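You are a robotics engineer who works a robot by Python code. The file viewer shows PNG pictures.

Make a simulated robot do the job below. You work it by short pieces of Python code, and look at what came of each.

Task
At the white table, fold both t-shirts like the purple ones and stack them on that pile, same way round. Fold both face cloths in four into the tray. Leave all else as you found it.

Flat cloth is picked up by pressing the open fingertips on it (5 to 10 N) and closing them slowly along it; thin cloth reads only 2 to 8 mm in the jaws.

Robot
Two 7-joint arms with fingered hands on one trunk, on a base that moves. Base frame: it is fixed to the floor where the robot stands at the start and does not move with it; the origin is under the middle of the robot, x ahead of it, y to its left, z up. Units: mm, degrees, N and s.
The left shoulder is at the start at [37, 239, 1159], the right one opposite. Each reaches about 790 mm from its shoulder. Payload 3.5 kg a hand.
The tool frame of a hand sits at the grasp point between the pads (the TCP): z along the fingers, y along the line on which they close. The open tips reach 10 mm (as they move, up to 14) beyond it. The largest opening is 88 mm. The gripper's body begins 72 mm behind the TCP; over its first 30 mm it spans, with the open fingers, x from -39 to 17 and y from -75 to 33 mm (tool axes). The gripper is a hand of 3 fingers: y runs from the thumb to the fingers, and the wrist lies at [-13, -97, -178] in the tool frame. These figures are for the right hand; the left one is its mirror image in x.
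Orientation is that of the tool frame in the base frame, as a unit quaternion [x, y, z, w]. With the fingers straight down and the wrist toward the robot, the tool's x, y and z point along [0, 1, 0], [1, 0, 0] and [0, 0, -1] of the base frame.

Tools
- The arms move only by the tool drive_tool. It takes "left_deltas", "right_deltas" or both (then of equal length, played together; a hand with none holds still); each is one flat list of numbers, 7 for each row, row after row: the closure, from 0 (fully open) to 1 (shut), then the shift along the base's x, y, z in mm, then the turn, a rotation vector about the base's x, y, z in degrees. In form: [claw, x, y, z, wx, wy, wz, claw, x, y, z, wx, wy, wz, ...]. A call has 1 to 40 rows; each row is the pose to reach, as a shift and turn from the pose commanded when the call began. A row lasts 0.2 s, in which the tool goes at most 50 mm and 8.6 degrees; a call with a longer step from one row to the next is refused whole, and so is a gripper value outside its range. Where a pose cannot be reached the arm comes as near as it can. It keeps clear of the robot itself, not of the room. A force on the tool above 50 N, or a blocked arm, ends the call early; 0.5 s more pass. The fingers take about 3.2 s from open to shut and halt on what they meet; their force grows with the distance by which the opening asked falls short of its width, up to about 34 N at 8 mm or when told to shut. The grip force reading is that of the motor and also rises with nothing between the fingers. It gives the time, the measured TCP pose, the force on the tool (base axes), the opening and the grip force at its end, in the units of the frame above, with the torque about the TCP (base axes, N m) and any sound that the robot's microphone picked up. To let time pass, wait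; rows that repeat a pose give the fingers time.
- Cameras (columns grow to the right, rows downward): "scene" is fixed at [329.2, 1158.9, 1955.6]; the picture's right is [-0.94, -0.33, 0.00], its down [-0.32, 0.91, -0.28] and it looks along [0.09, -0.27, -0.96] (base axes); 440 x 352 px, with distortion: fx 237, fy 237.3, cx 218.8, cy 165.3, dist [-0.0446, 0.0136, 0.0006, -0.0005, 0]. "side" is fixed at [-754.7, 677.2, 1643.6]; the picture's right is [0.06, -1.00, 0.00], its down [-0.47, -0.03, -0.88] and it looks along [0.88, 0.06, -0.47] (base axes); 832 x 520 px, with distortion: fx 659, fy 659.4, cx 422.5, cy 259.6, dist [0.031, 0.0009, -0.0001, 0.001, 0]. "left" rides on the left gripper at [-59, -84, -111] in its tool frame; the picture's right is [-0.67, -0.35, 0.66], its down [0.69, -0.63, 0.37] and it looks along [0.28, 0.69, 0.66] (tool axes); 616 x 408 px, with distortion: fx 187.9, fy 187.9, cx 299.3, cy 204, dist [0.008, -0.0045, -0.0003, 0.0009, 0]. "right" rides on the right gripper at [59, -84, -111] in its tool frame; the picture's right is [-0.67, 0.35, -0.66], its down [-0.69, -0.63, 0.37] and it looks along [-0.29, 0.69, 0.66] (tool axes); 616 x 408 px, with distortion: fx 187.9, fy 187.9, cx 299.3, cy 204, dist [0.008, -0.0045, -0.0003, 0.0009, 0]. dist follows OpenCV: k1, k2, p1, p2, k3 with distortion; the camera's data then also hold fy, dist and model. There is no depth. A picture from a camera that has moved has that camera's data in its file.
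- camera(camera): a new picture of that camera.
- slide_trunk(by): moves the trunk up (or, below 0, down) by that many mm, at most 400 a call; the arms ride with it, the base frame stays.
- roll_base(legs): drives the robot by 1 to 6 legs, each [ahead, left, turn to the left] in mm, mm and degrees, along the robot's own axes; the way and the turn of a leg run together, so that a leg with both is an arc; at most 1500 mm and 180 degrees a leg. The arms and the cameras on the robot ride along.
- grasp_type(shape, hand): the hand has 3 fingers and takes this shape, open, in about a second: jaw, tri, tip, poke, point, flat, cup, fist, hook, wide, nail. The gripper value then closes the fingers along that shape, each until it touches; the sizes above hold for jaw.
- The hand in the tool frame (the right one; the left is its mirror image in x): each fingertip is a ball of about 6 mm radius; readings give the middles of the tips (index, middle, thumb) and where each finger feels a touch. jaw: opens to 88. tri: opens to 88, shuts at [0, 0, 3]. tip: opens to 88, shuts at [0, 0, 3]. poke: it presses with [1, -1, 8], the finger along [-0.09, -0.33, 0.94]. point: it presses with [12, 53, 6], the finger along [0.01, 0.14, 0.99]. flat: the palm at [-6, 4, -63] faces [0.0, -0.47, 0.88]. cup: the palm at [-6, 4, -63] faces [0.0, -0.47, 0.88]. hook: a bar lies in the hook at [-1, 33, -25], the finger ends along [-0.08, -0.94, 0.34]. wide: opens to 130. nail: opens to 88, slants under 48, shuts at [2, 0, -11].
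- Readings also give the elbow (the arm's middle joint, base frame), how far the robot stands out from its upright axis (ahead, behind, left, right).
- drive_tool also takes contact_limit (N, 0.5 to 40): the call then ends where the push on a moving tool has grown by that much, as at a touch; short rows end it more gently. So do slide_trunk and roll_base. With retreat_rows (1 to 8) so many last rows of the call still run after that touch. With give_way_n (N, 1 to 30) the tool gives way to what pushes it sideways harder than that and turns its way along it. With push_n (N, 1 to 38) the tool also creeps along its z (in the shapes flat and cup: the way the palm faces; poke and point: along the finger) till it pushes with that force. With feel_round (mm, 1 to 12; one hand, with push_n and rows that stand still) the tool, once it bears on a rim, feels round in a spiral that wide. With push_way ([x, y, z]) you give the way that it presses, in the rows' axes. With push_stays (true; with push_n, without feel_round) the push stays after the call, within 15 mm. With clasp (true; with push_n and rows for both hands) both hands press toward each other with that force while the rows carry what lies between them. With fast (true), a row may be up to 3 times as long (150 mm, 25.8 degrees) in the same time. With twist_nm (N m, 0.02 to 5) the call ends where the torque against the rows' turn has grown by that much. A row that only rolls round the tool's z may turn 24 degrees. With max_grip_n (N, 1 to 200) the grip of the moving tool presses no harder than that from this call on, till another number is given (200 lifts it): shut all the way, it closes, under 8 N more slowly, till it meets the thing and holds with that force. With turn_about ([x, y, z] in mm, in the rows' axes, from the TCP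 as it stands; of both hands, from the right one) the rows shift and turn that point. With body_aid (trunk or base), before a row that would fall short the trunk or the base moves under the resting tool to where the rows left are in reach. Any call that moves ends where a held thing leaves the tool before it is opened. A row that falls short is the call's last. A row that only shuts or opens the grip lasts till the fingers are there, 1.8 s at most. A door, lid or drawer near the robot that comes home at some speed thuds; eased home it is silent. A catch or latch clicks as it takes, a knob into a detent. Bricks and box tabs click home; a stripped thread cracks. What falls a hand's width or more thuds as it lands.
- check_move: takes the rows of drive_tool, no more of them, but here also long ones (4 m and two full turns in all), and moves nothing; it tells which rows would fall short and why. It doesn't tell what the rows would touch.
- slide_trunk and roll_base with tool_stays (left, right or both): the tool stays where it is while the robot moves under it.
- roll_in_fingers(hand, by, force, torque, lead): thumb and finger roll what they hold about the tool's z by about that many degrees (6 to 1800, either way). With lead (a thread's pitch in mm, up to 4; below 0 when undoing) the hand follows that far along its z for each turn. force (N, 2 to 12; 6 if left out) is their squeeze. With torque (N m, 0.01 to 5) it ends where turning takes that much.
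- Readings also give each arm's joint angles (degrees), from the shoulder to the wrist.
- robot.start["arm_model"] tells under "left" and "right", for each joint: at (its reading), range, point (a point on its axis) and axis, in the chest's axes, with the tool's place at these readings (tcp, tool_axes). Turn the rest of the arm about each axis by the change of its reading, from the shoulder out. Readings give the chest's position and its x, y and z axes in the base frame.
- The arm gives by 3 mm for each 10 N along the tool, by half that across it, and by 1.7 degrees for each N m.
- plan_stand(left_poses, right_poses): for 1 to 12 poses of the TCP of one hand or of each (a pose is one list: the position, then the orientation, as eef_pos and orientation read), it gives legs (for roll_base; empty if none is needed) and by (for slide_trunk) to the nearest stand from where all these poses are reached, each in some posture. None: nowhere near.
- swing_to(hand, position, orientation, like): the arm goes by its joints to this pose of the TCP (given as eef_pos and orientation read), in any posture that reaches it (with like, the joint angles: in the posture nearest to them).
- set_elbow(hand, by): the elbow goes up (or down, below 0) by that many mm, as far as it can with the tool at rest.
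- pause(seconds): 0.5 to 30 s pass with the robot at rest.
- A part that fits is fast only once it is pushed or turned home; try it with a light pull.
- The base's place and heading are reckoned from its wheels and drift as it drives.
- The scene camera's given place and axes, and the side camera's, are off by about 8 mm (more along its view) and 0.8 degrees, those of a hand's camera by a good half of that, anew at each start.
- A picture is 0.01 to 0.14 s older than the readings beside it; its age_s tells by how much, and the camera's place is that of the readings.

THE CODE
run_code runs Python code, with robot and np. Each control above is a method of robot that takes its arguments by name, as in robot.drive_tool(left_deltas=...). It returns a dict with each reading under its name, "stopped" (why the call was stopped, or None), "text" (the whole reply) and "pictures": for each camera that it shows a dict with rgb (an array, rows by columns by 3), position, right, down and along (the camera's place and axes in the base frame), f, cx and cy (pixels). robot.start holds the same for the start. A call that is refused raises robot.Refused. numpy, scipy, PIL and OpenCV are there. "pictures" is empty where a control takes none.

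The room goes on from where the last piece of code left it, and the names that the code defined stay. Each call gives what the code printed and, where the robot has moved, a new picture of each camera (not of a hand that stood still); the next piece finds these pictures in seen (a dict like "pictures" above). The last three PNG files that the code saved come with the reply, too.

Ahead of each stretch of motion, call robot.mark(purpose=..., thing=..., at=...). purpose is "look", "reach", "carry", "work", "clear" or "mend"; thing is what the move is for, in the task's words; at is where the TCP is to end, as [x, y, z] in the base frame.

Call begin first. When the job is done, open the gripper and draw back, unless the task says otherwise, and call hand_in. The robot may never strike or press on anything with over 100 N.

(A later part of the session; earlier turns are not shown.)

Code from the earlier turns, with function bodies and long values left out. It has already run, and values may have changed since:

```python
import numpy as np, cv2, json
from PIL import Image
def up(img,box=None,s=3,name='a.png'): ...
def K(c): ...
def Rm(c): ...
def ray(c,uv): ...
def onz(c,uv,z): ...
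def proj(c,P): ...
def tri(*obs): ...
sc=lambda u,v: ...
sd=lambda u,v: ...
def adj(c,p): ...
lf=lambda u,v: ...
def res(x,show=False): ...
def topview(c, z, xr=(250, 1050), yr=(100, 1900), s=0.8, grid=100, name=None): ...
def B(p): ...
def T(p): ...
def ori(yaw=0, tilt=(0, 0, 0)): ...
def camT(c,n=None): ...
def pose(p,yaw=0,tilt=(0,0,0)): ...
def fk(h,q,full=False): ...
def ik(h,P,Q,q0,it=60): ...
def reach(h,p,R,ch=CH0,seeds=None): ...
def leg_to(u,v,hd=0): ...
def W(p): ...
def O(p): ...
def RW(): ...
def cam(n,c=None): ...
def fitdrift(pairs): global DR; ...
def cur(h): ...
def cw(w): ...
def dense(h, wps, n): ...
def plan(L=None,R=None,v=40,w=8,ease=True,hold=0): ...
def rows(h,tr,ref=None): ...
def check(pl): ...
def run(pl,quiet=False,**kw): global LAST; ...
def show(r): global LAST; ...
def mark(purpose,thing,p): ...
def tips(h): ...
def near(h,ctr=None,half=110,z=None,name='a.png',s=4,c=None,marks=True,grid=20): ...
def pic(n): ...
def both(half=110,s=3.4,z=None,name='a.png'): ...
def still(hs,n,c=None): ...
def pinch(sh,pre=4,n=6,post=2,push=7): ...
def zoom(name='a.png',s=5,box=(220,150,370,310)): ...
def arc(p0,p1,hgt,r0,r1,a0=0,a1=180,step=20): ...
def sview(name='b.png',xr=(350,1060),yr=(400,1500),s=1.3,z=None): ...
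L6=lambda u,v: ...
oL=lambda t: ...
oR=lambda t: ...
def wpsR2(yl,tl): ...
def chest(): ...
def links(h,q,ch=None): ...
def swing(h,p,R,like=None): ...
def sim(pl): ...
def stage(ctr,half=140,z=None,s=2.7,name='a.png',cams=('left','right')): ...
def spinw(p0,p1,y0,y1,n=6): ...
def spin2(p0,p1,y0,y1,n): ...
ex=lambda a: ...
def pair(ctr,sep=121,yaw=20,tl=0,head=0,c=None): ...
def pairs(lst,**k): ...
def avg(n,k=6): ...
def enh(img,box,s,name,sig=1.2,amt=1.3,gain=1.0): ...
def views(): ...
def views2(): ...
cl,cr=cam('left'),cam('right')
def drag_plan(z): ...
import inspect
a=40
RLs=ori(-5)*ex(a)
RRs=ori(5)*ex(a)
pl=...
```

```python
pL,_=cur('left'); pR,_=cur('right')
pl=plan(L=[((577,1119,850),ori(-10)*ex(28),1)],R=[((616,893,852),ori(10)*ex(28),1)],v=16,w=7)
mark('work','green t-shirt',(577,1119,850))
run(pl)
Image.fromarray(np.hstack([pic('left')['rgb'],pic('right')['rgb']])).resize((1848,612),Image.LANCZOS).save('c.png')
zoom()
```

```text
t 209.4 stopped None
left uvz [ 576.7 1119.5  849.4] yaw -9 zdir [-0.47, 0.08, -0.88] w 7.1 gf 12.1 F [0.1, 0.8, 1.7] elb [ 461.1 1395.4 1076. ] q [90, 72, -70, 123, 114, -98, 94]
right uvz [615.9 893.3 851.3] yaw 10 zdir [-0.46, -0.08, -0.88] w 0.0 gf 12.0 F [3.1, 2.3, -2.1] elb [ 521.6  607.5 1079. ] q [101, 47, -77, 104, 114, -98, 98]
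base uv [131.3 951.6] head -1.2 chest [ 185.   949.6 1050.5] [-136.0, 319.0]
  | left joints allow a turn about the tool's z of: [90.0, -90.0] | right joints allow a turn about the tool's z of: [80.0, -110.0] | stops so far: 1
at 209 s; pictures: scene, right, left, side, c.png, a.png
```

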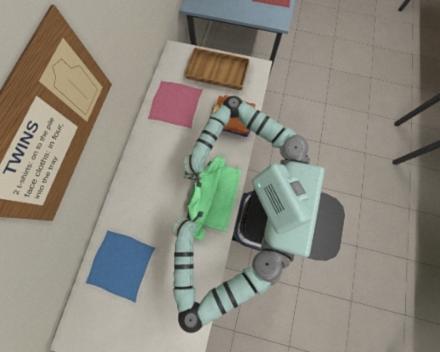

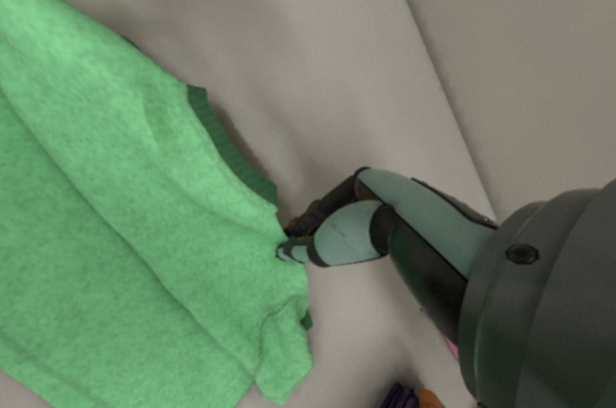

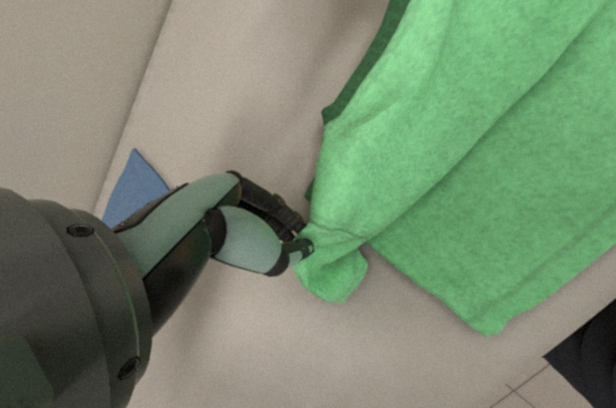

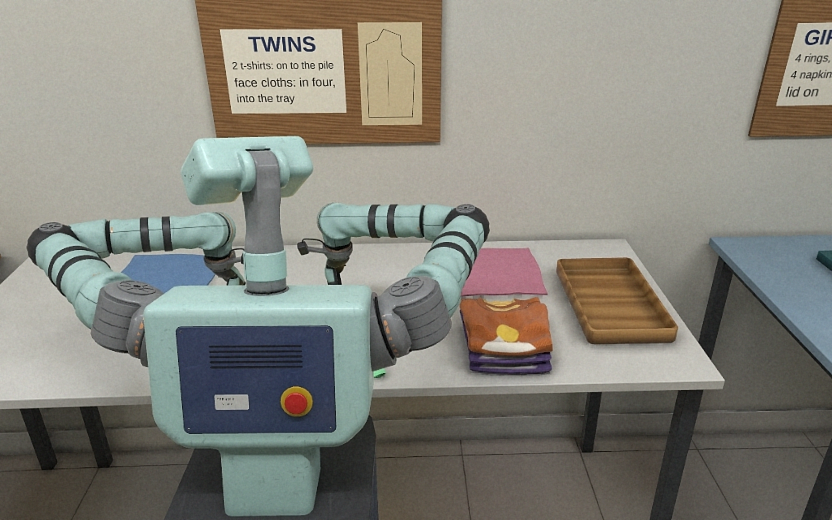

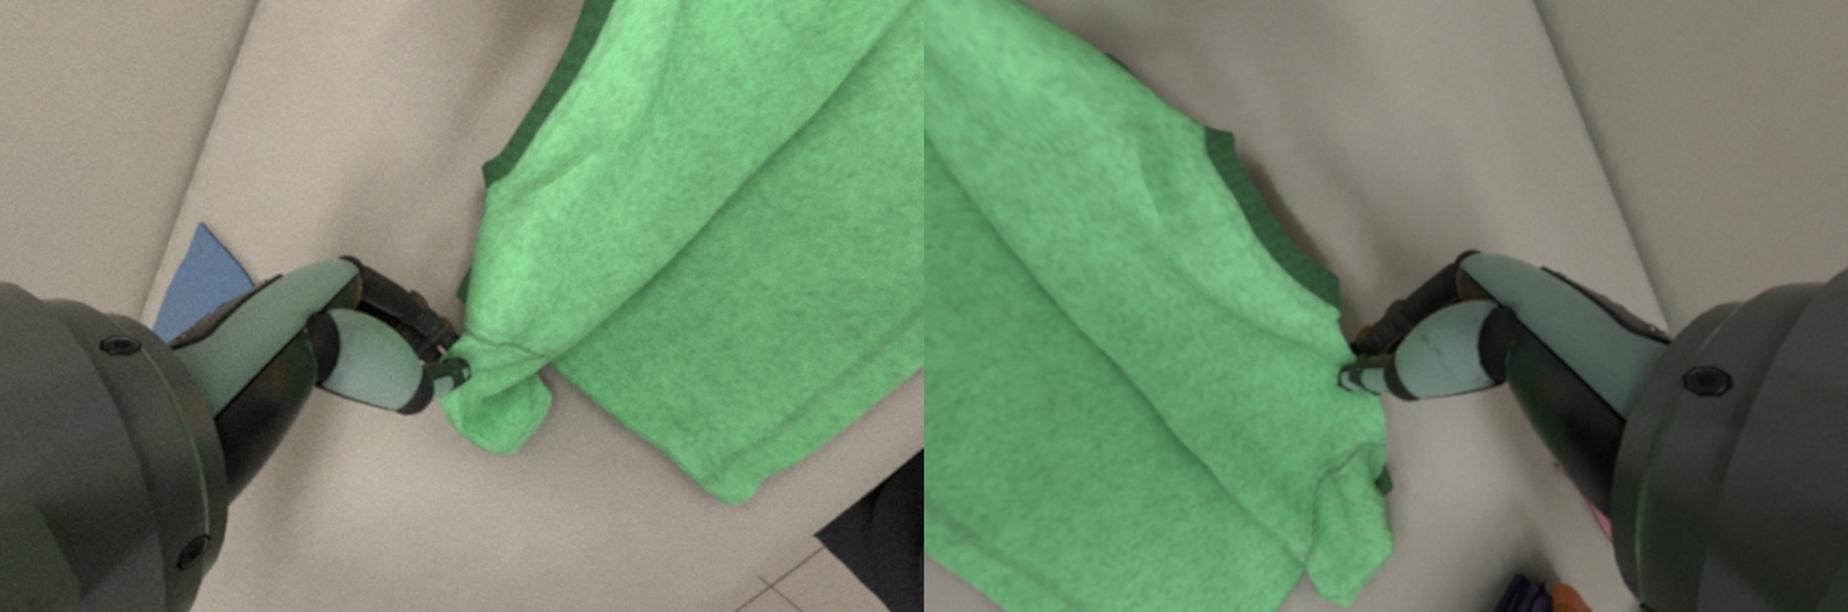

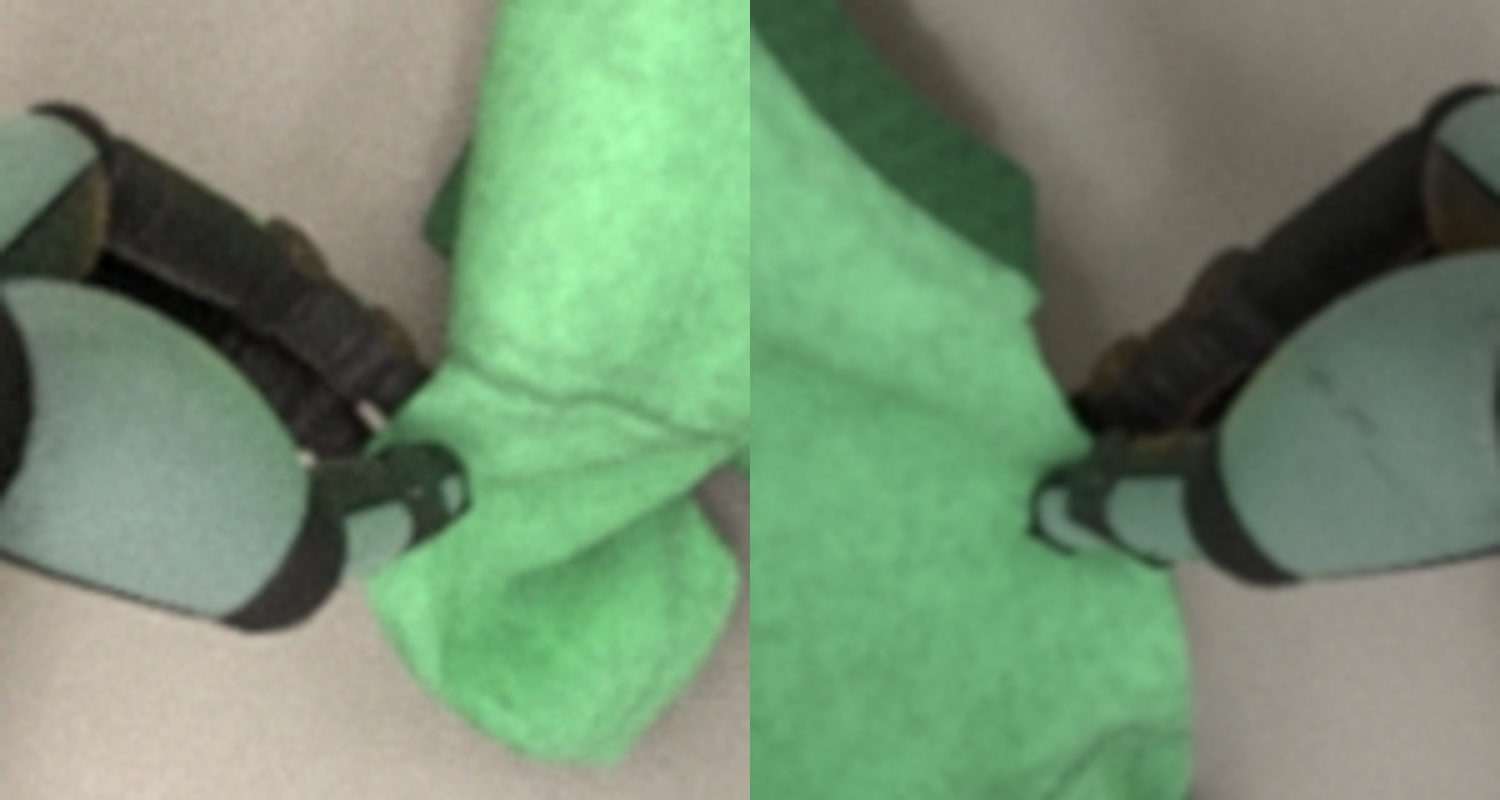

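```python
pl=plan(L=[((625,1112,895),ori(-16)*ex(16),1),((695,1104,905),ori(-22)*ex(6),1),((760,1097,872),ori(-26),1),((795,1094,835),ori(-27)*ex(-2),1)],
        R=[((662,884,900),ori(16)*ex(16),1),((730,874,910),ori(22)*ex(6),1),((792,865,875),ori(26)*ex(-3),1),((826,861,836),ori(27)*ex(-7),1)],v=22,w=7)
r=check(pl); sim(pl)
pl2=plan(L=[((812,1094,800),ori(-27)*ex(-2),1)],R=[((842,860,800),ori(27)*ex(-8),1)],v=400,w=70); check(pl2)
```

```text
14 rows: every row is in reach
left fingertips at the last pose, as now bent (base frame): [[678.0, 1169.0, 833.0], [682.0, 1183.0, 835.0], [669.0, 1177.0, 834.0]]
right fingertips at the last pose, as now bent (base frame): [[731.0, 955.0, 832.0], [736.0, 940.0, 833.0], [724.0, 945.0, 831.0]]
left lowest elbow [ 497.  1346.   998.7] lowest wrist 966 err 0 end q [ 78.  55. -56.  88.  82. -67.  44.] end elbow [ 497.  1346.   998.7]
right lowest elbow [516.8 599.7 996.8] lowest wrist 961 err 0 end q [ 85.  43. -61.  77.  75. -60.  44.] end elbow [516.8 599.7 996.8]
2 rows: every row is in reach
left fingertips at the last pose, as now bent (base frame): [[695.0, 1171.0, 798.0], [699.0, 1185.0, 800.0], [686.0, 1179.0, 799.0]]
right fingertips at the last pose, as now bent (base frame): [[747.0, 956.0, 796.0], [752.0, 941.0, 797.0], [740.0, 945.0, 795.0]]
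at 209 s; pictures: scene, side
```

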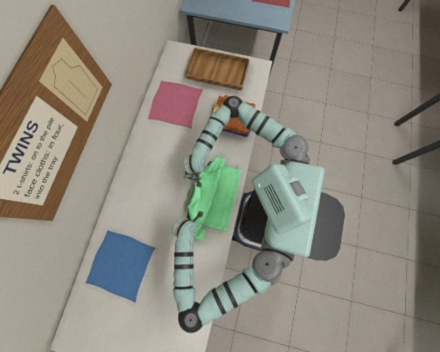

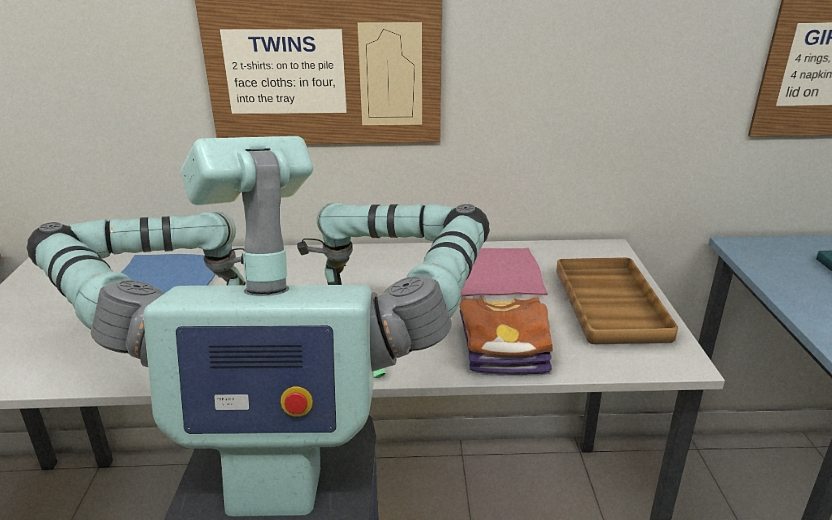

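```python
def mk(aL,aR,end=False):
    L=[((625,1112,895),ori(-16)*ex(20),1),((695,1104,905),ori(-20)*ex(max(aL,12)),1),((755,1097,875),ori(-22)*ex(aL),1),((785,1094,845),ori(-22)*ex(aL),1)]
    R=[((662,884,900),ori(16)*ex(20),1),((730,874,910),ori(20)*ex(max(aR,8)),1),((787,865,878),ori(22)*ex(aR),1),((816,861,847),ori(22)*ex(aR),1)]
    if end: L+=[((815,1094,800),ori(-22)*ex(aL),1)]; R+=[((846,860,800),ori(22)*ex(aR),1)]
    return plan(L=L,R=R,v=22,w=7)
for aL,aR in [(12,10),(8,5),(4,0),(0,-5)]:
    r=check(mk(aL,aR,True))
    if 'every row' in r['text']: break
print(aL,aR); pl=mk(aL,aR); sim(pl)
if 'every row' in r['text']:
    mark('work','green t-shirt',(785,1094,845))
    run(pl)
    sview(xr=(350,950),yr=(600,1300),s=1.7,z=788)
    Image.fromarray(np.hstack([pic('left')['rgb'],pic('right')['rgb']])).resize((1848,612),Image.LANCZOS).save('c.png')
```

```text
16 rows: every row is in reach
left fingertips at the last pose, as now bent (base frame): [[698.0, 1172.0, 796.0], [701.0, 1186.0, 798.0], [688.0, 1179.0, 801.0]]
right fingertips at the last pose, as now bent (base frame): [[750.0, 955.0, 796.0], [754.0, 940.0, 797.0], [743.0, 946.0, 797.0]]
12 10
left lowest elbow [ 518.9 1315.  1023.1] lowest wrist 989 err 0 end q [ 87.  51. -60.  79.  97. -85.  50.] end elbow [ 518.9 1315.  1023.1]
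right lowest elbow [ 536.   646.1 1028.6] lowest wrist 990 err 0 end q [ 94.  36. -64.  63.  94. -80.  47.] end elbow [ 536.   646.1 1028.6]
t 212.5 stopped None
left uvz [ 784.4 1093.6  845.1] yaw -22 zdir [-0.19, 0.08, -0.98] w 7.1 gf 12.4 F [-0.4, 1.4, 2.1] elb [ 516.6 1317.6 1027. ] q [87, 51, -61, 80, 97, -85, 52]
right uvz [816.  860.9 846.7] yaw 22 zdir [-0.16, -0.07, -0.99] w 0.0 gf 12.2 F [3.1, 1.5, -1.3] elb [ 532.7  643.5 1033. ] q [94, 37, -65, 65, 94, -80, 48]
base uv [131.3 951.6] head -1.2 chest [ 185.8  949.4 1050.5] [-136.0, 319.0]
  | left joints allow a turn about the tool's z of: [70.0, -110.0] | right joints allow a turn about the tool's z of: [70.0, -50.0] | stops so far: 1
at 213 s; pictures: scene, right, left, side, b.png, c.png
```

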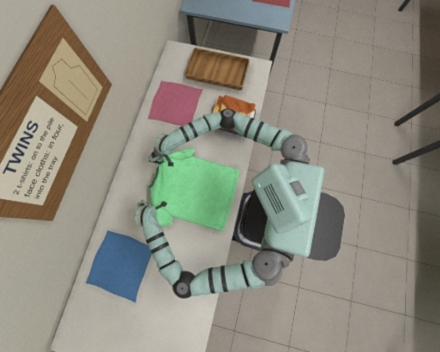

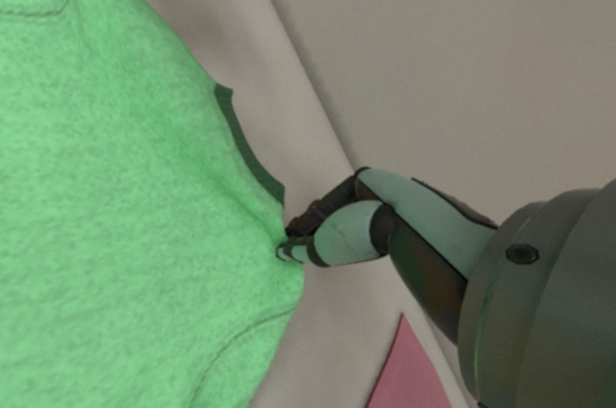

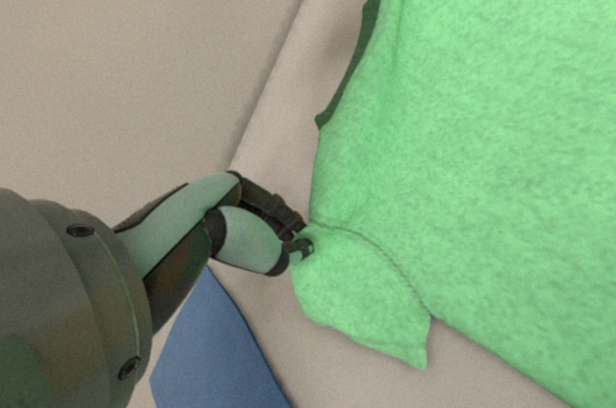

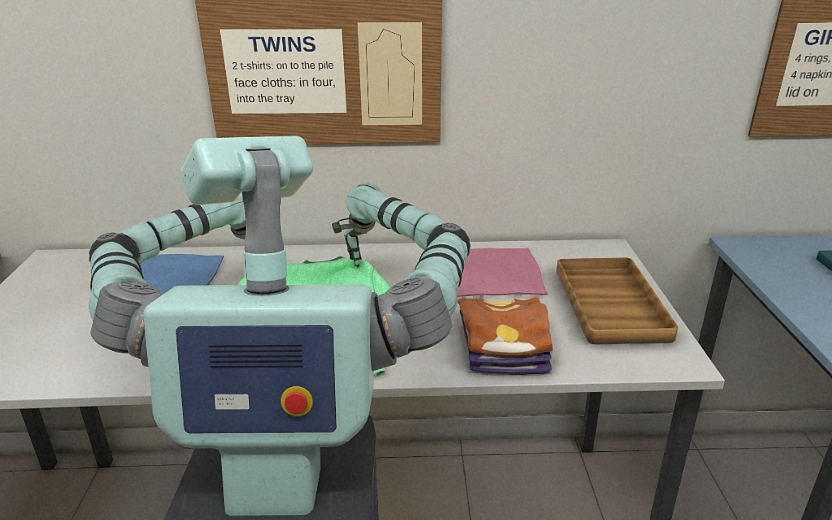

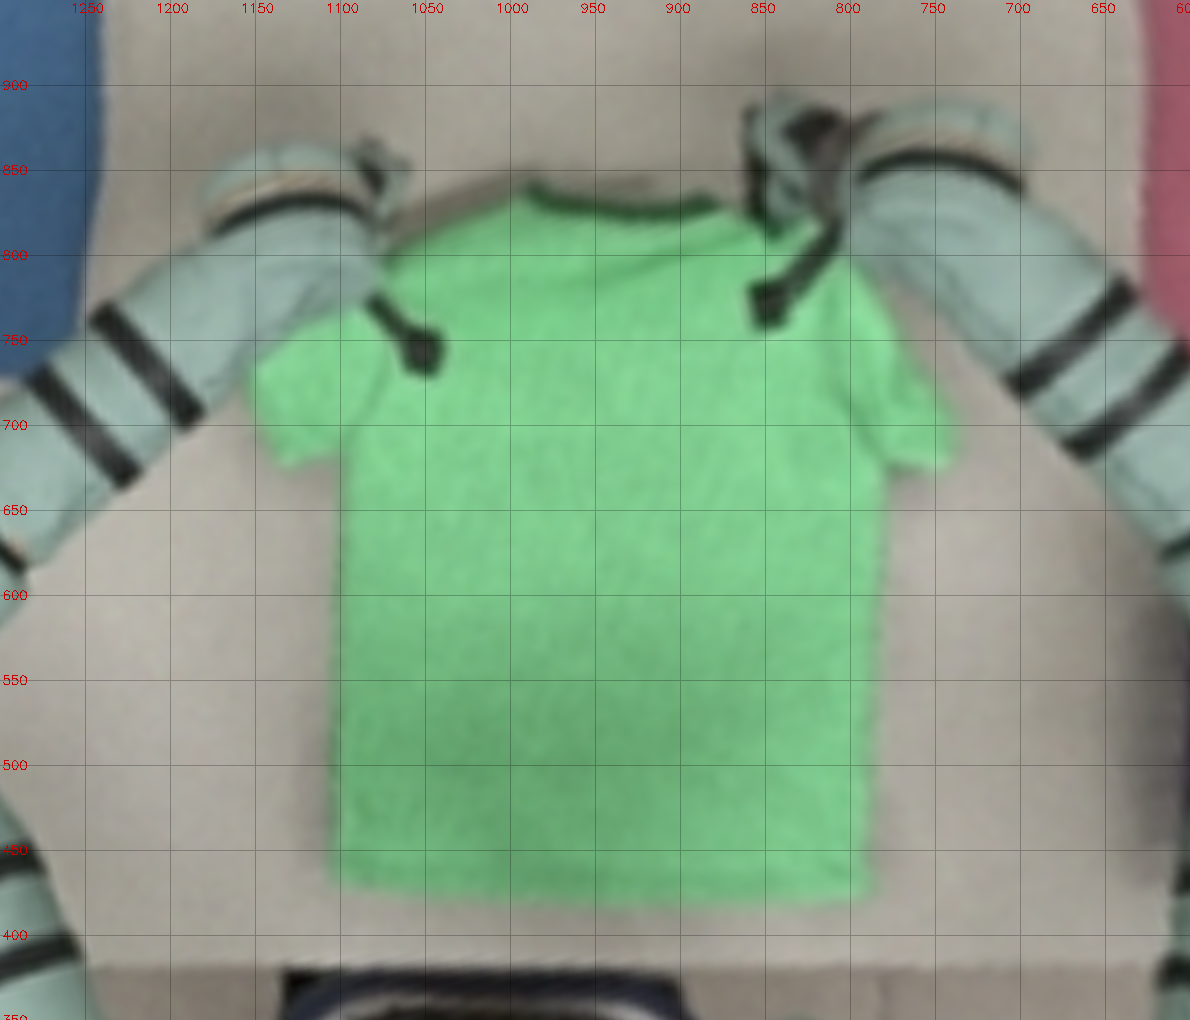

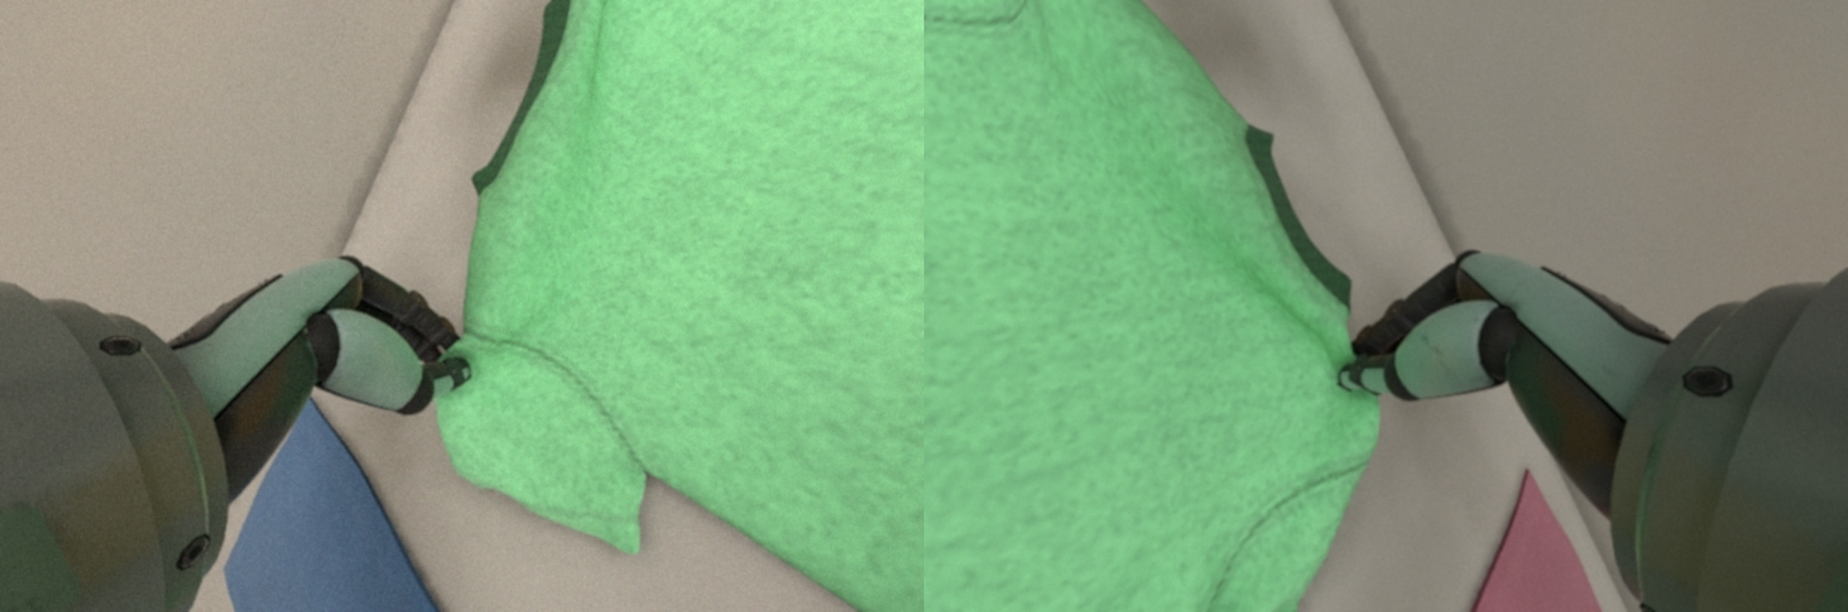

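```python
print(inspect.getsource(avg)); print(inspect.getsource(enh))
c=avg('scene',6) if 'n' in inspect.signature(avg).parameters else avg('scene')
im=topview(c,790,xr=(620,900),yr=(680,1230),s=3.2,grid=0)
g=im.astype(float); g=np.clip((g-g.mean((0,1)))*2+128,0,255).astype(np.uint8)
Image.fromarray(g).save('b.png')
cl=avg('left',4); up(cl['rgb'],(250,190,470,400),5,'a.png')
```

```text
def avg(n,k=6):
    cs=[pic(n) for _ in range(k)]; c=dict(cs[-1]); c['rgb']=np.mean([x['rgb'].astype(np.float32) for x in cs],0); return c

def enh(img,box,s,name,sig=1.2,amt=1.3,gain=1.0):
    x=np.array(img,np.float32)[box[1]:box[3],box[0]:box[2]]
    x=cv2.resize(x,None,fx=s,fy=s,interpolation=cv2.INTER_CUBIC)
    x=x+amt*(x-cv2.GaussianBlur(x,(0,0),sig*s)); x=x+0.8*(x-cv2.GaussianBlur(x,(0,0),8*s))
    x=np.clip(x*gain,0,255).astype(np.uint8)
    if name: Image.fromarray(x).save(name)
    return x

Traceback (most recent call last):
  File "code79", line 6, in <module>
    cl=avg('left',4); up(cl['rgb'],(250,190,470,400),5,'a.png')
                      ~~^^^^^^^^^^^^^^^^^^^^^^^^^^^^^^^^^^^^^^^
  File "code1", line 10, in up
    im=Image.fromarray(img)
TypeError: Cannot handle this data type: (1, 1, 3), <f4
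at 213 s; pictures: b.png
```

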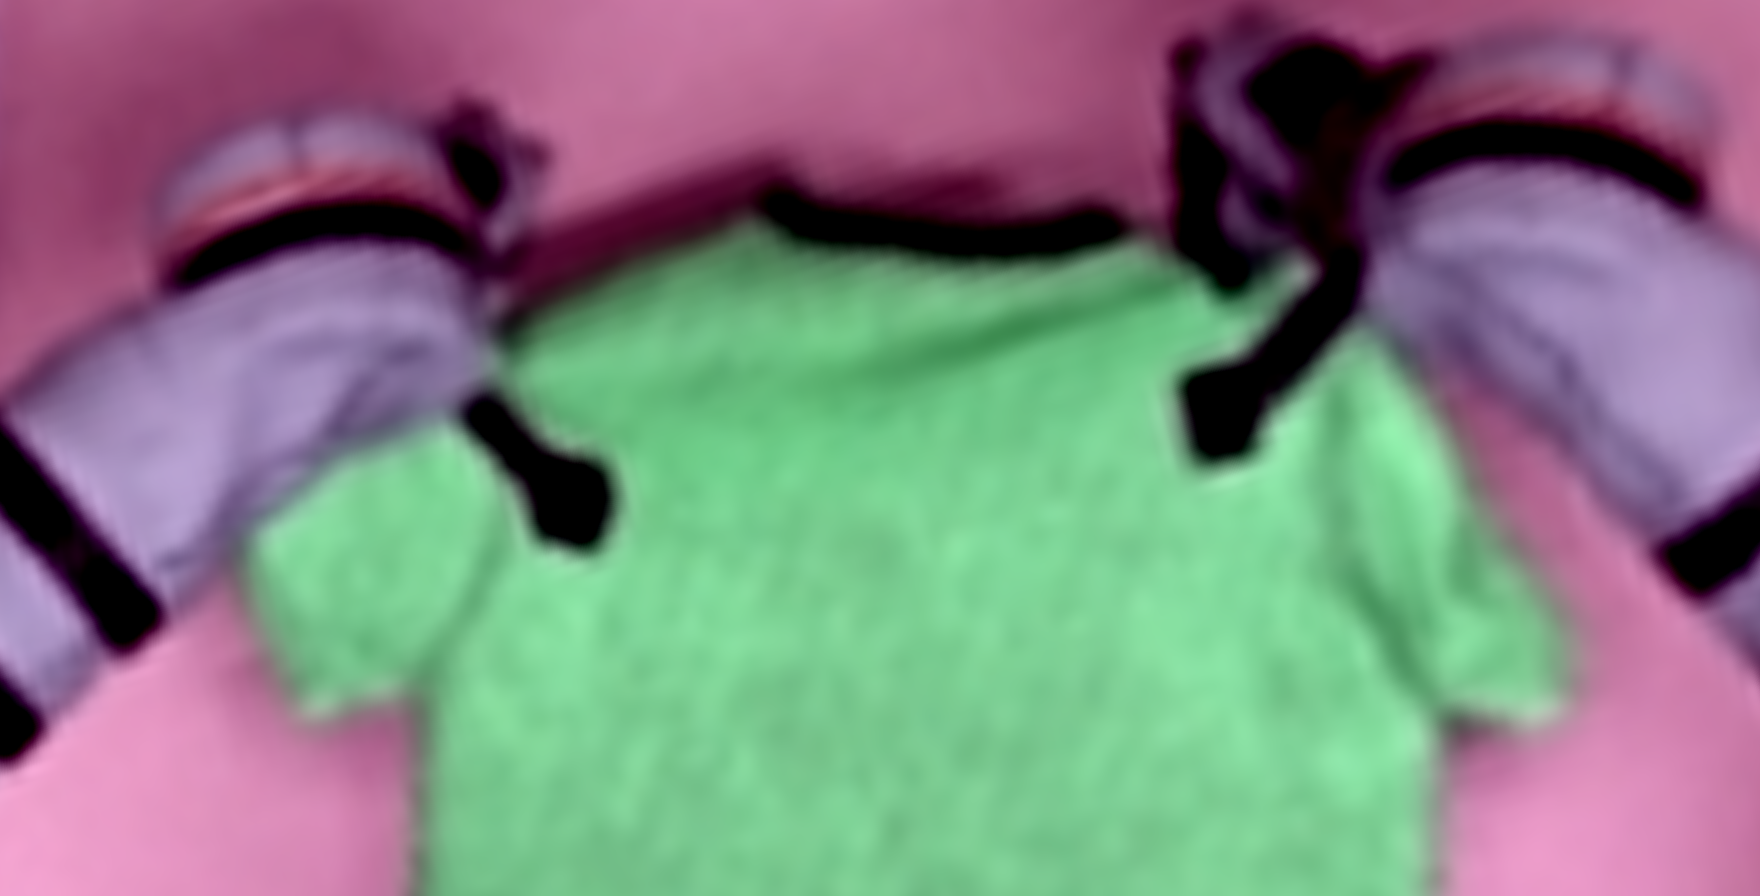

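```python
aL,aR=20,16
pl=plan(L=[((795,1097,820),ori(-20)*ex(16),1),((801,1099,796),ori(-18)*ex(aL),1)],R=[((829,865,821),ori(20)*ex(13),1),((837,867,796),ori(18)*ex(aR),1)],v=14,w=6)
r=check(pl)
if 'every row' in r['text']:
    mark('work','green t-shirt',(801,1099,796)); run(pl)
    pL,RL=cur('left'); pR,RR=cur('right')
    pl=plan(L=[(pL+[3,0,2],RL,cw(14)),(pL+[14,0,3],ori(-18)*ex(12),cw(24)),(pL+[24,3,20],ori(-22)*ex(5),cw(26))],
            R=[(pR+[3,0,2],RR,cw(14)),(pR+[14,0,3],ori(18)*ex(8),cw(24)),(pR+[22,0,20],ori(20)*ex(2),cw(26))],v=7,w=4,ease=False)
    r=check(pl)
    mark('clear','green t-shirt',pL+[24,3,20]); run(pl)
    sview(xr=(350,950),yr=(600,1300),s=1.7,z=785)
    Image.fromarray(np.hstack([pic('left')['rgb'],pic('right')['rgb']])).resize((1848,612),Image.LANCZOS).save('c.png')
```

```text
5 rows: every row is in reach
left fingertips at the last pose, as now bent (base frame): [[684.0, 1177.0, 791.0], [687.0, 1190.0, 793.0], [674.0, 1183.0, 797.0]]
right fingertips at the last pose, as now bent (base frame): [[740.0, 961.0, 792.0], [743.0, 946.0, 794.0], [733.0, 952.0, 795.0]]
t 214.9 stopped None
left uvz [ 801.7 1099.4  796.3] yaw -19 zdir [-0.32, 0.1, -0.94] w 7.1 gf 12.1 F [0.6, 1.0, 2.6] elb [ 530.4 1278.8 1008. ] q [87, 42, -63, 63, 99, -87, 47]
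right uvz [837.3 866.7 796.4] yaw 18 zdir [-0.26, -0.08, -0.96] w 0.0 gf 12.3 F [0.9, 2.9, 0.7] elb [ 539.2  709.2 1015. ] q [95, 24, -65, 40, 96, -80, 39]
base uv [131.3 951.6] head -1.2 chest [ 185.9  949.5 1050.4] [-136.0, 319.0]
  | left joints allow a turn about the tool's z of: [40.0, -80.0] | right joints allow a turn about the tool's z of: [40.0, -20.0] | stops so far: 1
6 rows: every row is in reach
left fingertips at the last pose, as now bent (base frame): [[708.0, 1182.0, 813.0], [711.0, 1196.0, 815.0], [698.0, 1189.0, 816.0]]
right fingertips at the last pose, as now bent (base frame): [[763.0, 964.0, 812.0], [766.0, 949.0, 813.0], [755.0, 955.0, 813.0]]
t 216.6 stopped None
left uvz [ 825.8 1102.6  816.5] yaw -22 zdir [-0.08, 0.03, -1.0] w 24.0 gf 0.1 F [0.1, 1.7, 0.8] elb [ 515.9 1310.7 1004. ] q [83, 48, -59, 73, 88, -72, 42]
right uvz [858.2 865.9 817. ] yaw 20 zdir [-0.03, -0.01, -1.0] w 23.6 gf 0.0 F [1.0, 1.6, 0.1] elb [ 533.7  661.5 1011. ] q [92, 33, -65, 56, 84, -66, 42]
base uv [131.3 951.6] head -1.2 chest [ 185.7  949.7 1050.5] [-136.0, 319.0]
  | left joints allow a turn about the tool's z of: [50.0, -90.0] | right joints allow a turn about the tool's z of: [60.0, -30.0] | stops so far: 1
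at 217 s; pictures: scene, right, left, side, b.png, c.png
```

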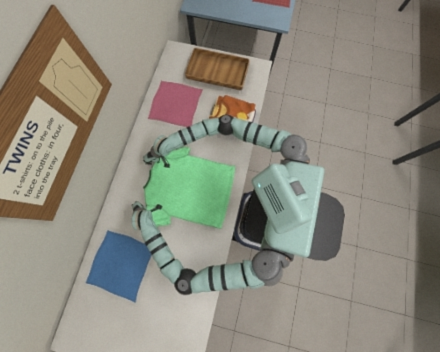

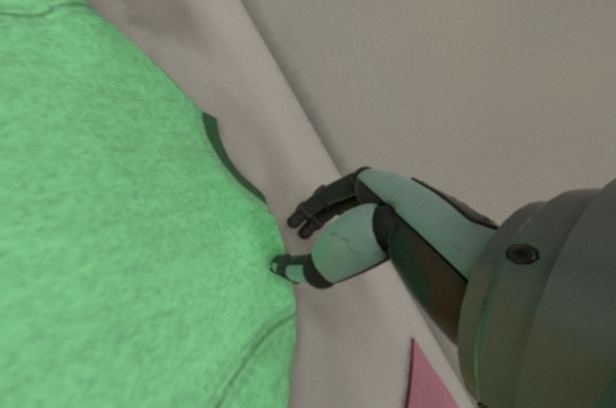

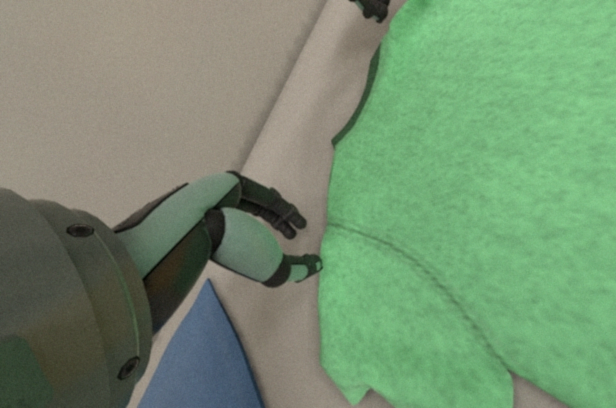

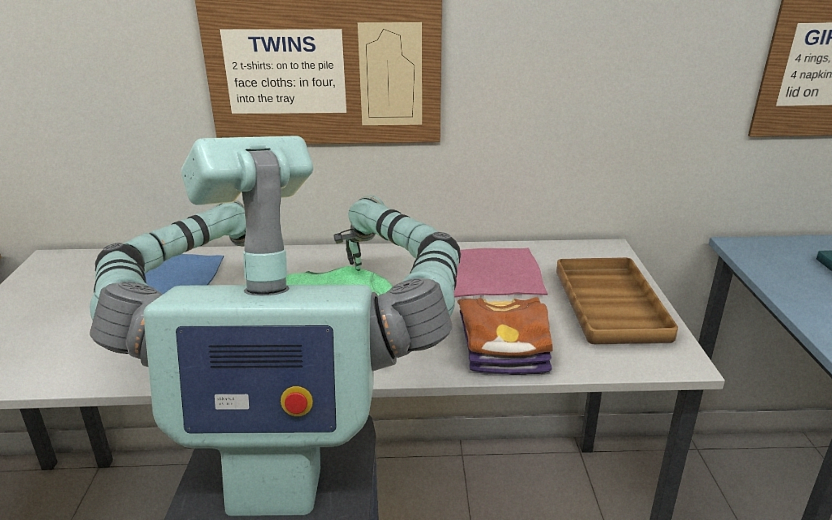

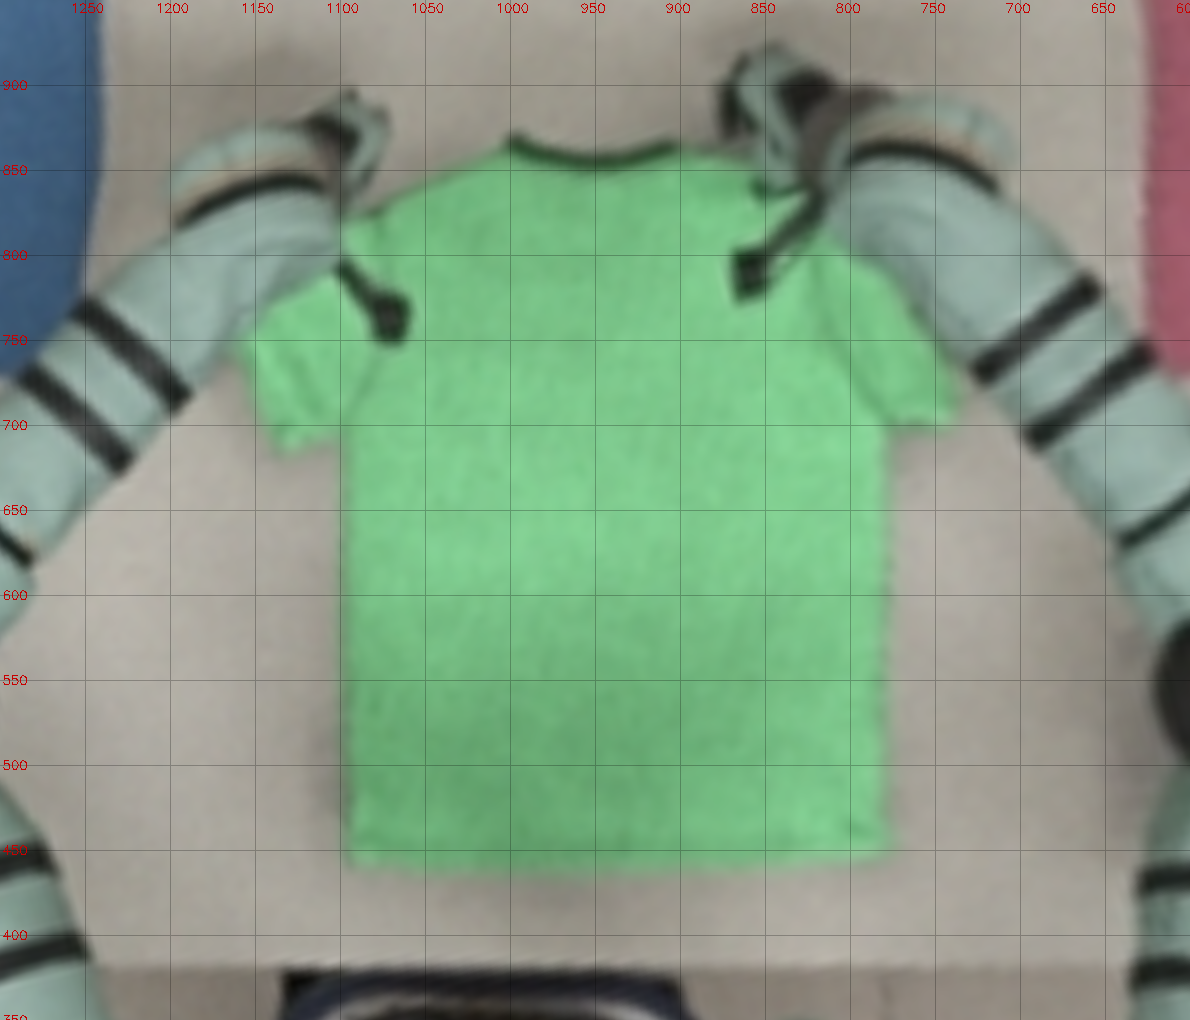

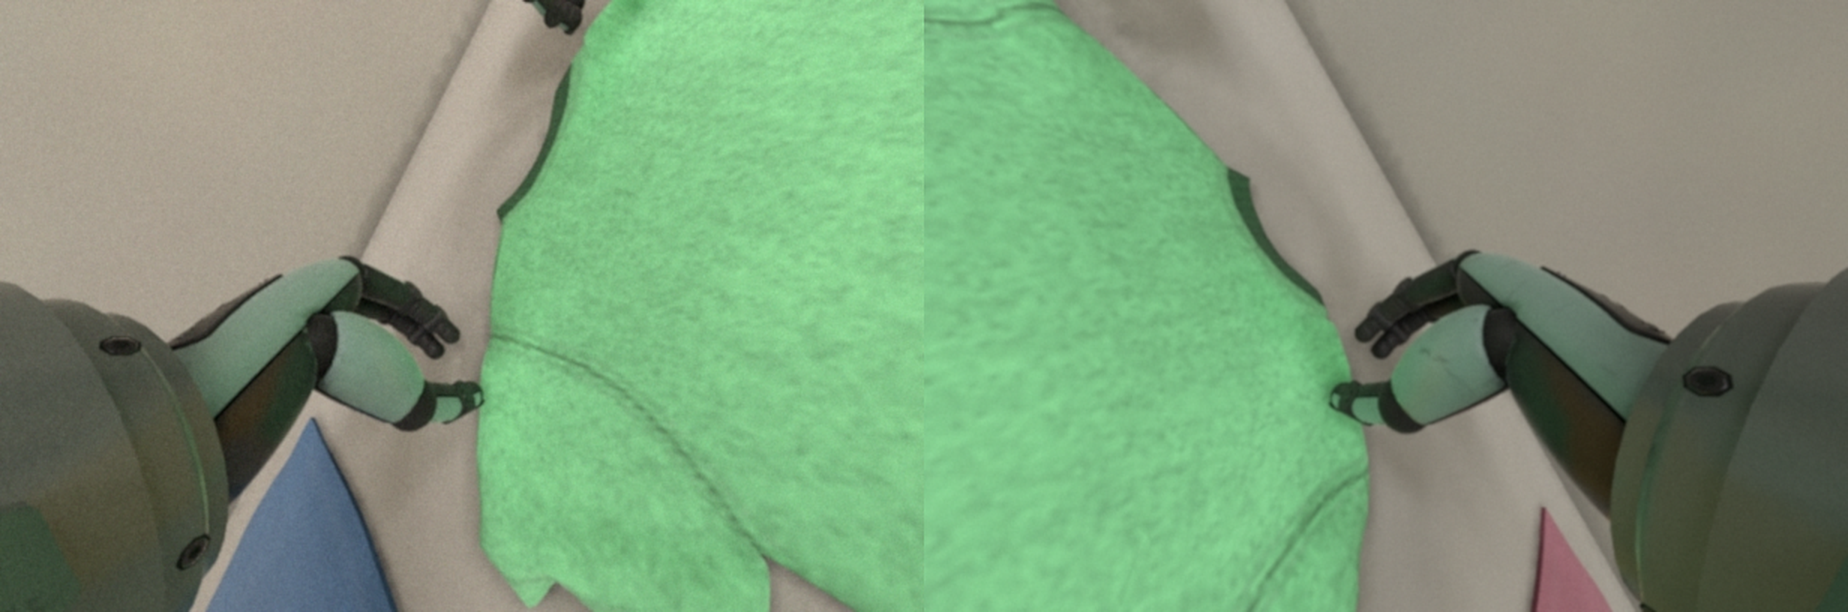

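```python
a=enh(avg('side',4)['rgb'],(280,225,410,305),7,None); b=enh(avg('right',3)['rgb'],(220,170,350,310),4,None)
Image.fromarray(np.hstack([a,b])).save('a.png')
enh(avg('left',3)['rgb'],(260,60,480,408),3,'c.png')
print(tips('right'))
```

```text
[[874.4 877.1 812.7]
 [878.9 864.1 813.5]
 [839.8 859.1 814.6]]
at 217 s; pictures: a.png, c.png
```

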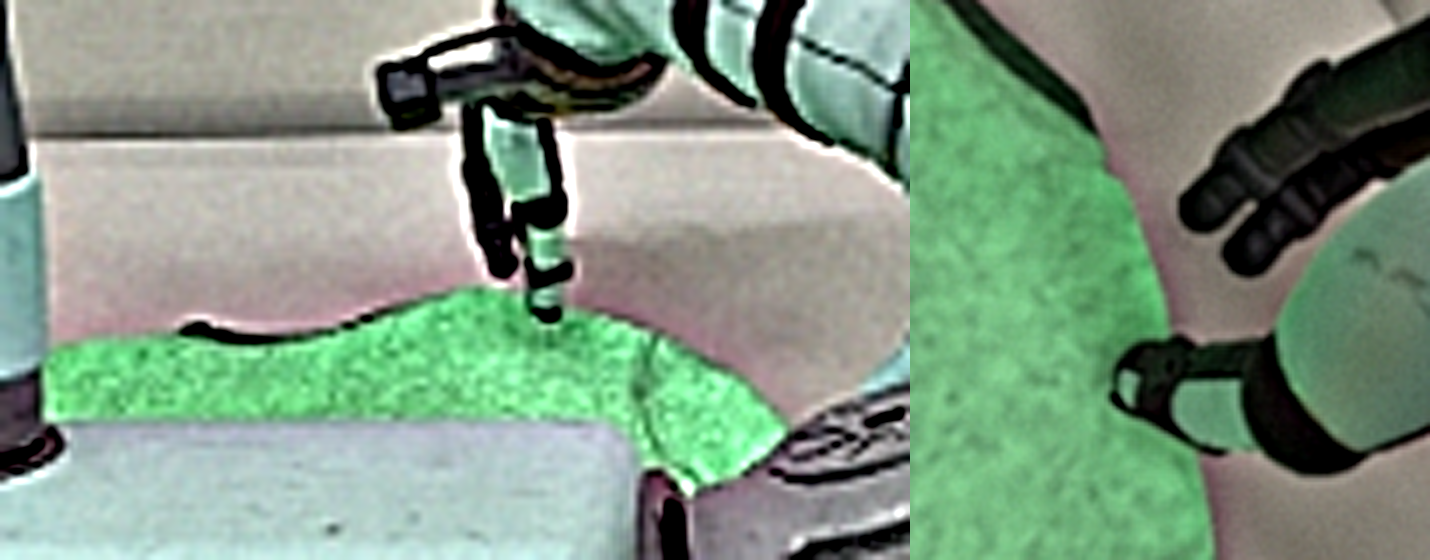

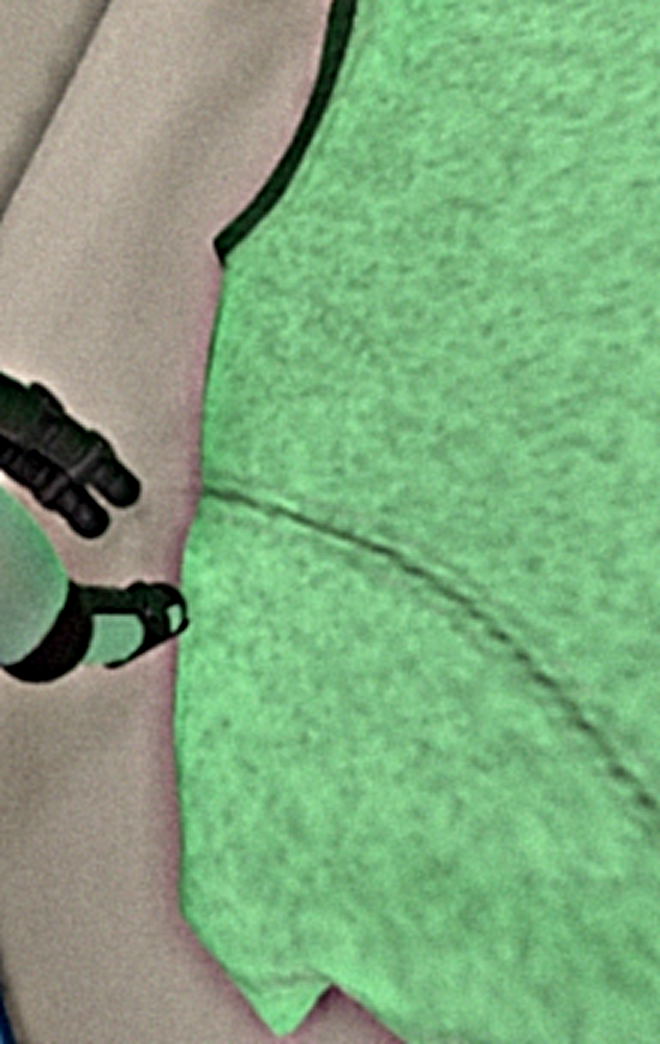

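```python
pL,RL=cur('left'); pR,RR=cur('right')
pl=plan(L=[((805,1115,845),ori(-35),cw(28)),((765,1135,850),ori(-60),cw(30))],R=[(pR+[-8,0,10],RR,cw(30)),(pR+[-18,2,30],ori(24),cw(30))],v=14,w=6)
r=check(pl); sim(pl)
mark('reach','green t-shirt',(765,1135,850)); run(pl)
a=enh(avg('side',3)['rgb'],(280,225,410,305),7,None,amt=.5); Image.fromarray(a).save('b.png')
Image.fromarray(np.hstack([pic('left')['rgb'],pic('right')['rgb']])).resize((1848,612),Image.LANCZOS).save('c.png')
both(half=110,s=4,z=787)
```

```text
8 rows: every row is in reach
left fingertips at the last pose, as now bent (base frame): [[646.0, 1196.0, 846.0], [658.0, 1204.0, 846.0], [628.0, 1229.0, 848.0]]
right fingertips at the last pose, as now bent (base frame): [[758.0, 973.0, 843.0], [765.0, 960.0, 843.0], [728.0, 949.0, 843.0]]
left lowest elbow [ 480.6 1369.7  999.4] lowest wrist 961 err 0 end q [ 74.  59. -47.  82. 115. -74.  -6.] end elbow [ 480.6 1369.7  999.4]
right lowest elbow [ 537.6  662.8 1009.6] lowest wrist 954 err 0 end q [ 92.  38. -64.  65.  85. -68.  43.] end elbow [ 533.3  636.4 1019.5]
t 218.8 stopped None
left uvz [ 765.  1134.3  849.5] yaw -60 zdir [-0.0, 0.0, -1.0] w 28.6 gf 0.0 F [1.2, 0.7, 1.2] elb [ 477.4 1370.4  999.1] q [74, 59, -47, 82, 114, -75, -5]
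right uvz [840.5 868.5 846.8] yaw 24 zdir [-0.0, 0.0, -1.0] w 28.4 gf 0.1 F [1.7, 0.8, 0.1] elb [ 529.7  634.8 1021. ] q [92, 38, -63, 66, 85, -68, 43]
base uv [131.3 951.6] head -1.2 chest [ 185.8  949.6 1050.4] [-136.0, 319.0]
  | left joints allow a turn about the tool's z of: [70.0, -130.0] | right joints allow a turn about the tool's z of: [80.0, -50.0] | stops so far: 1
at 219 s; pictures: scene, right, left, side, b.png, c.png, a.png
```

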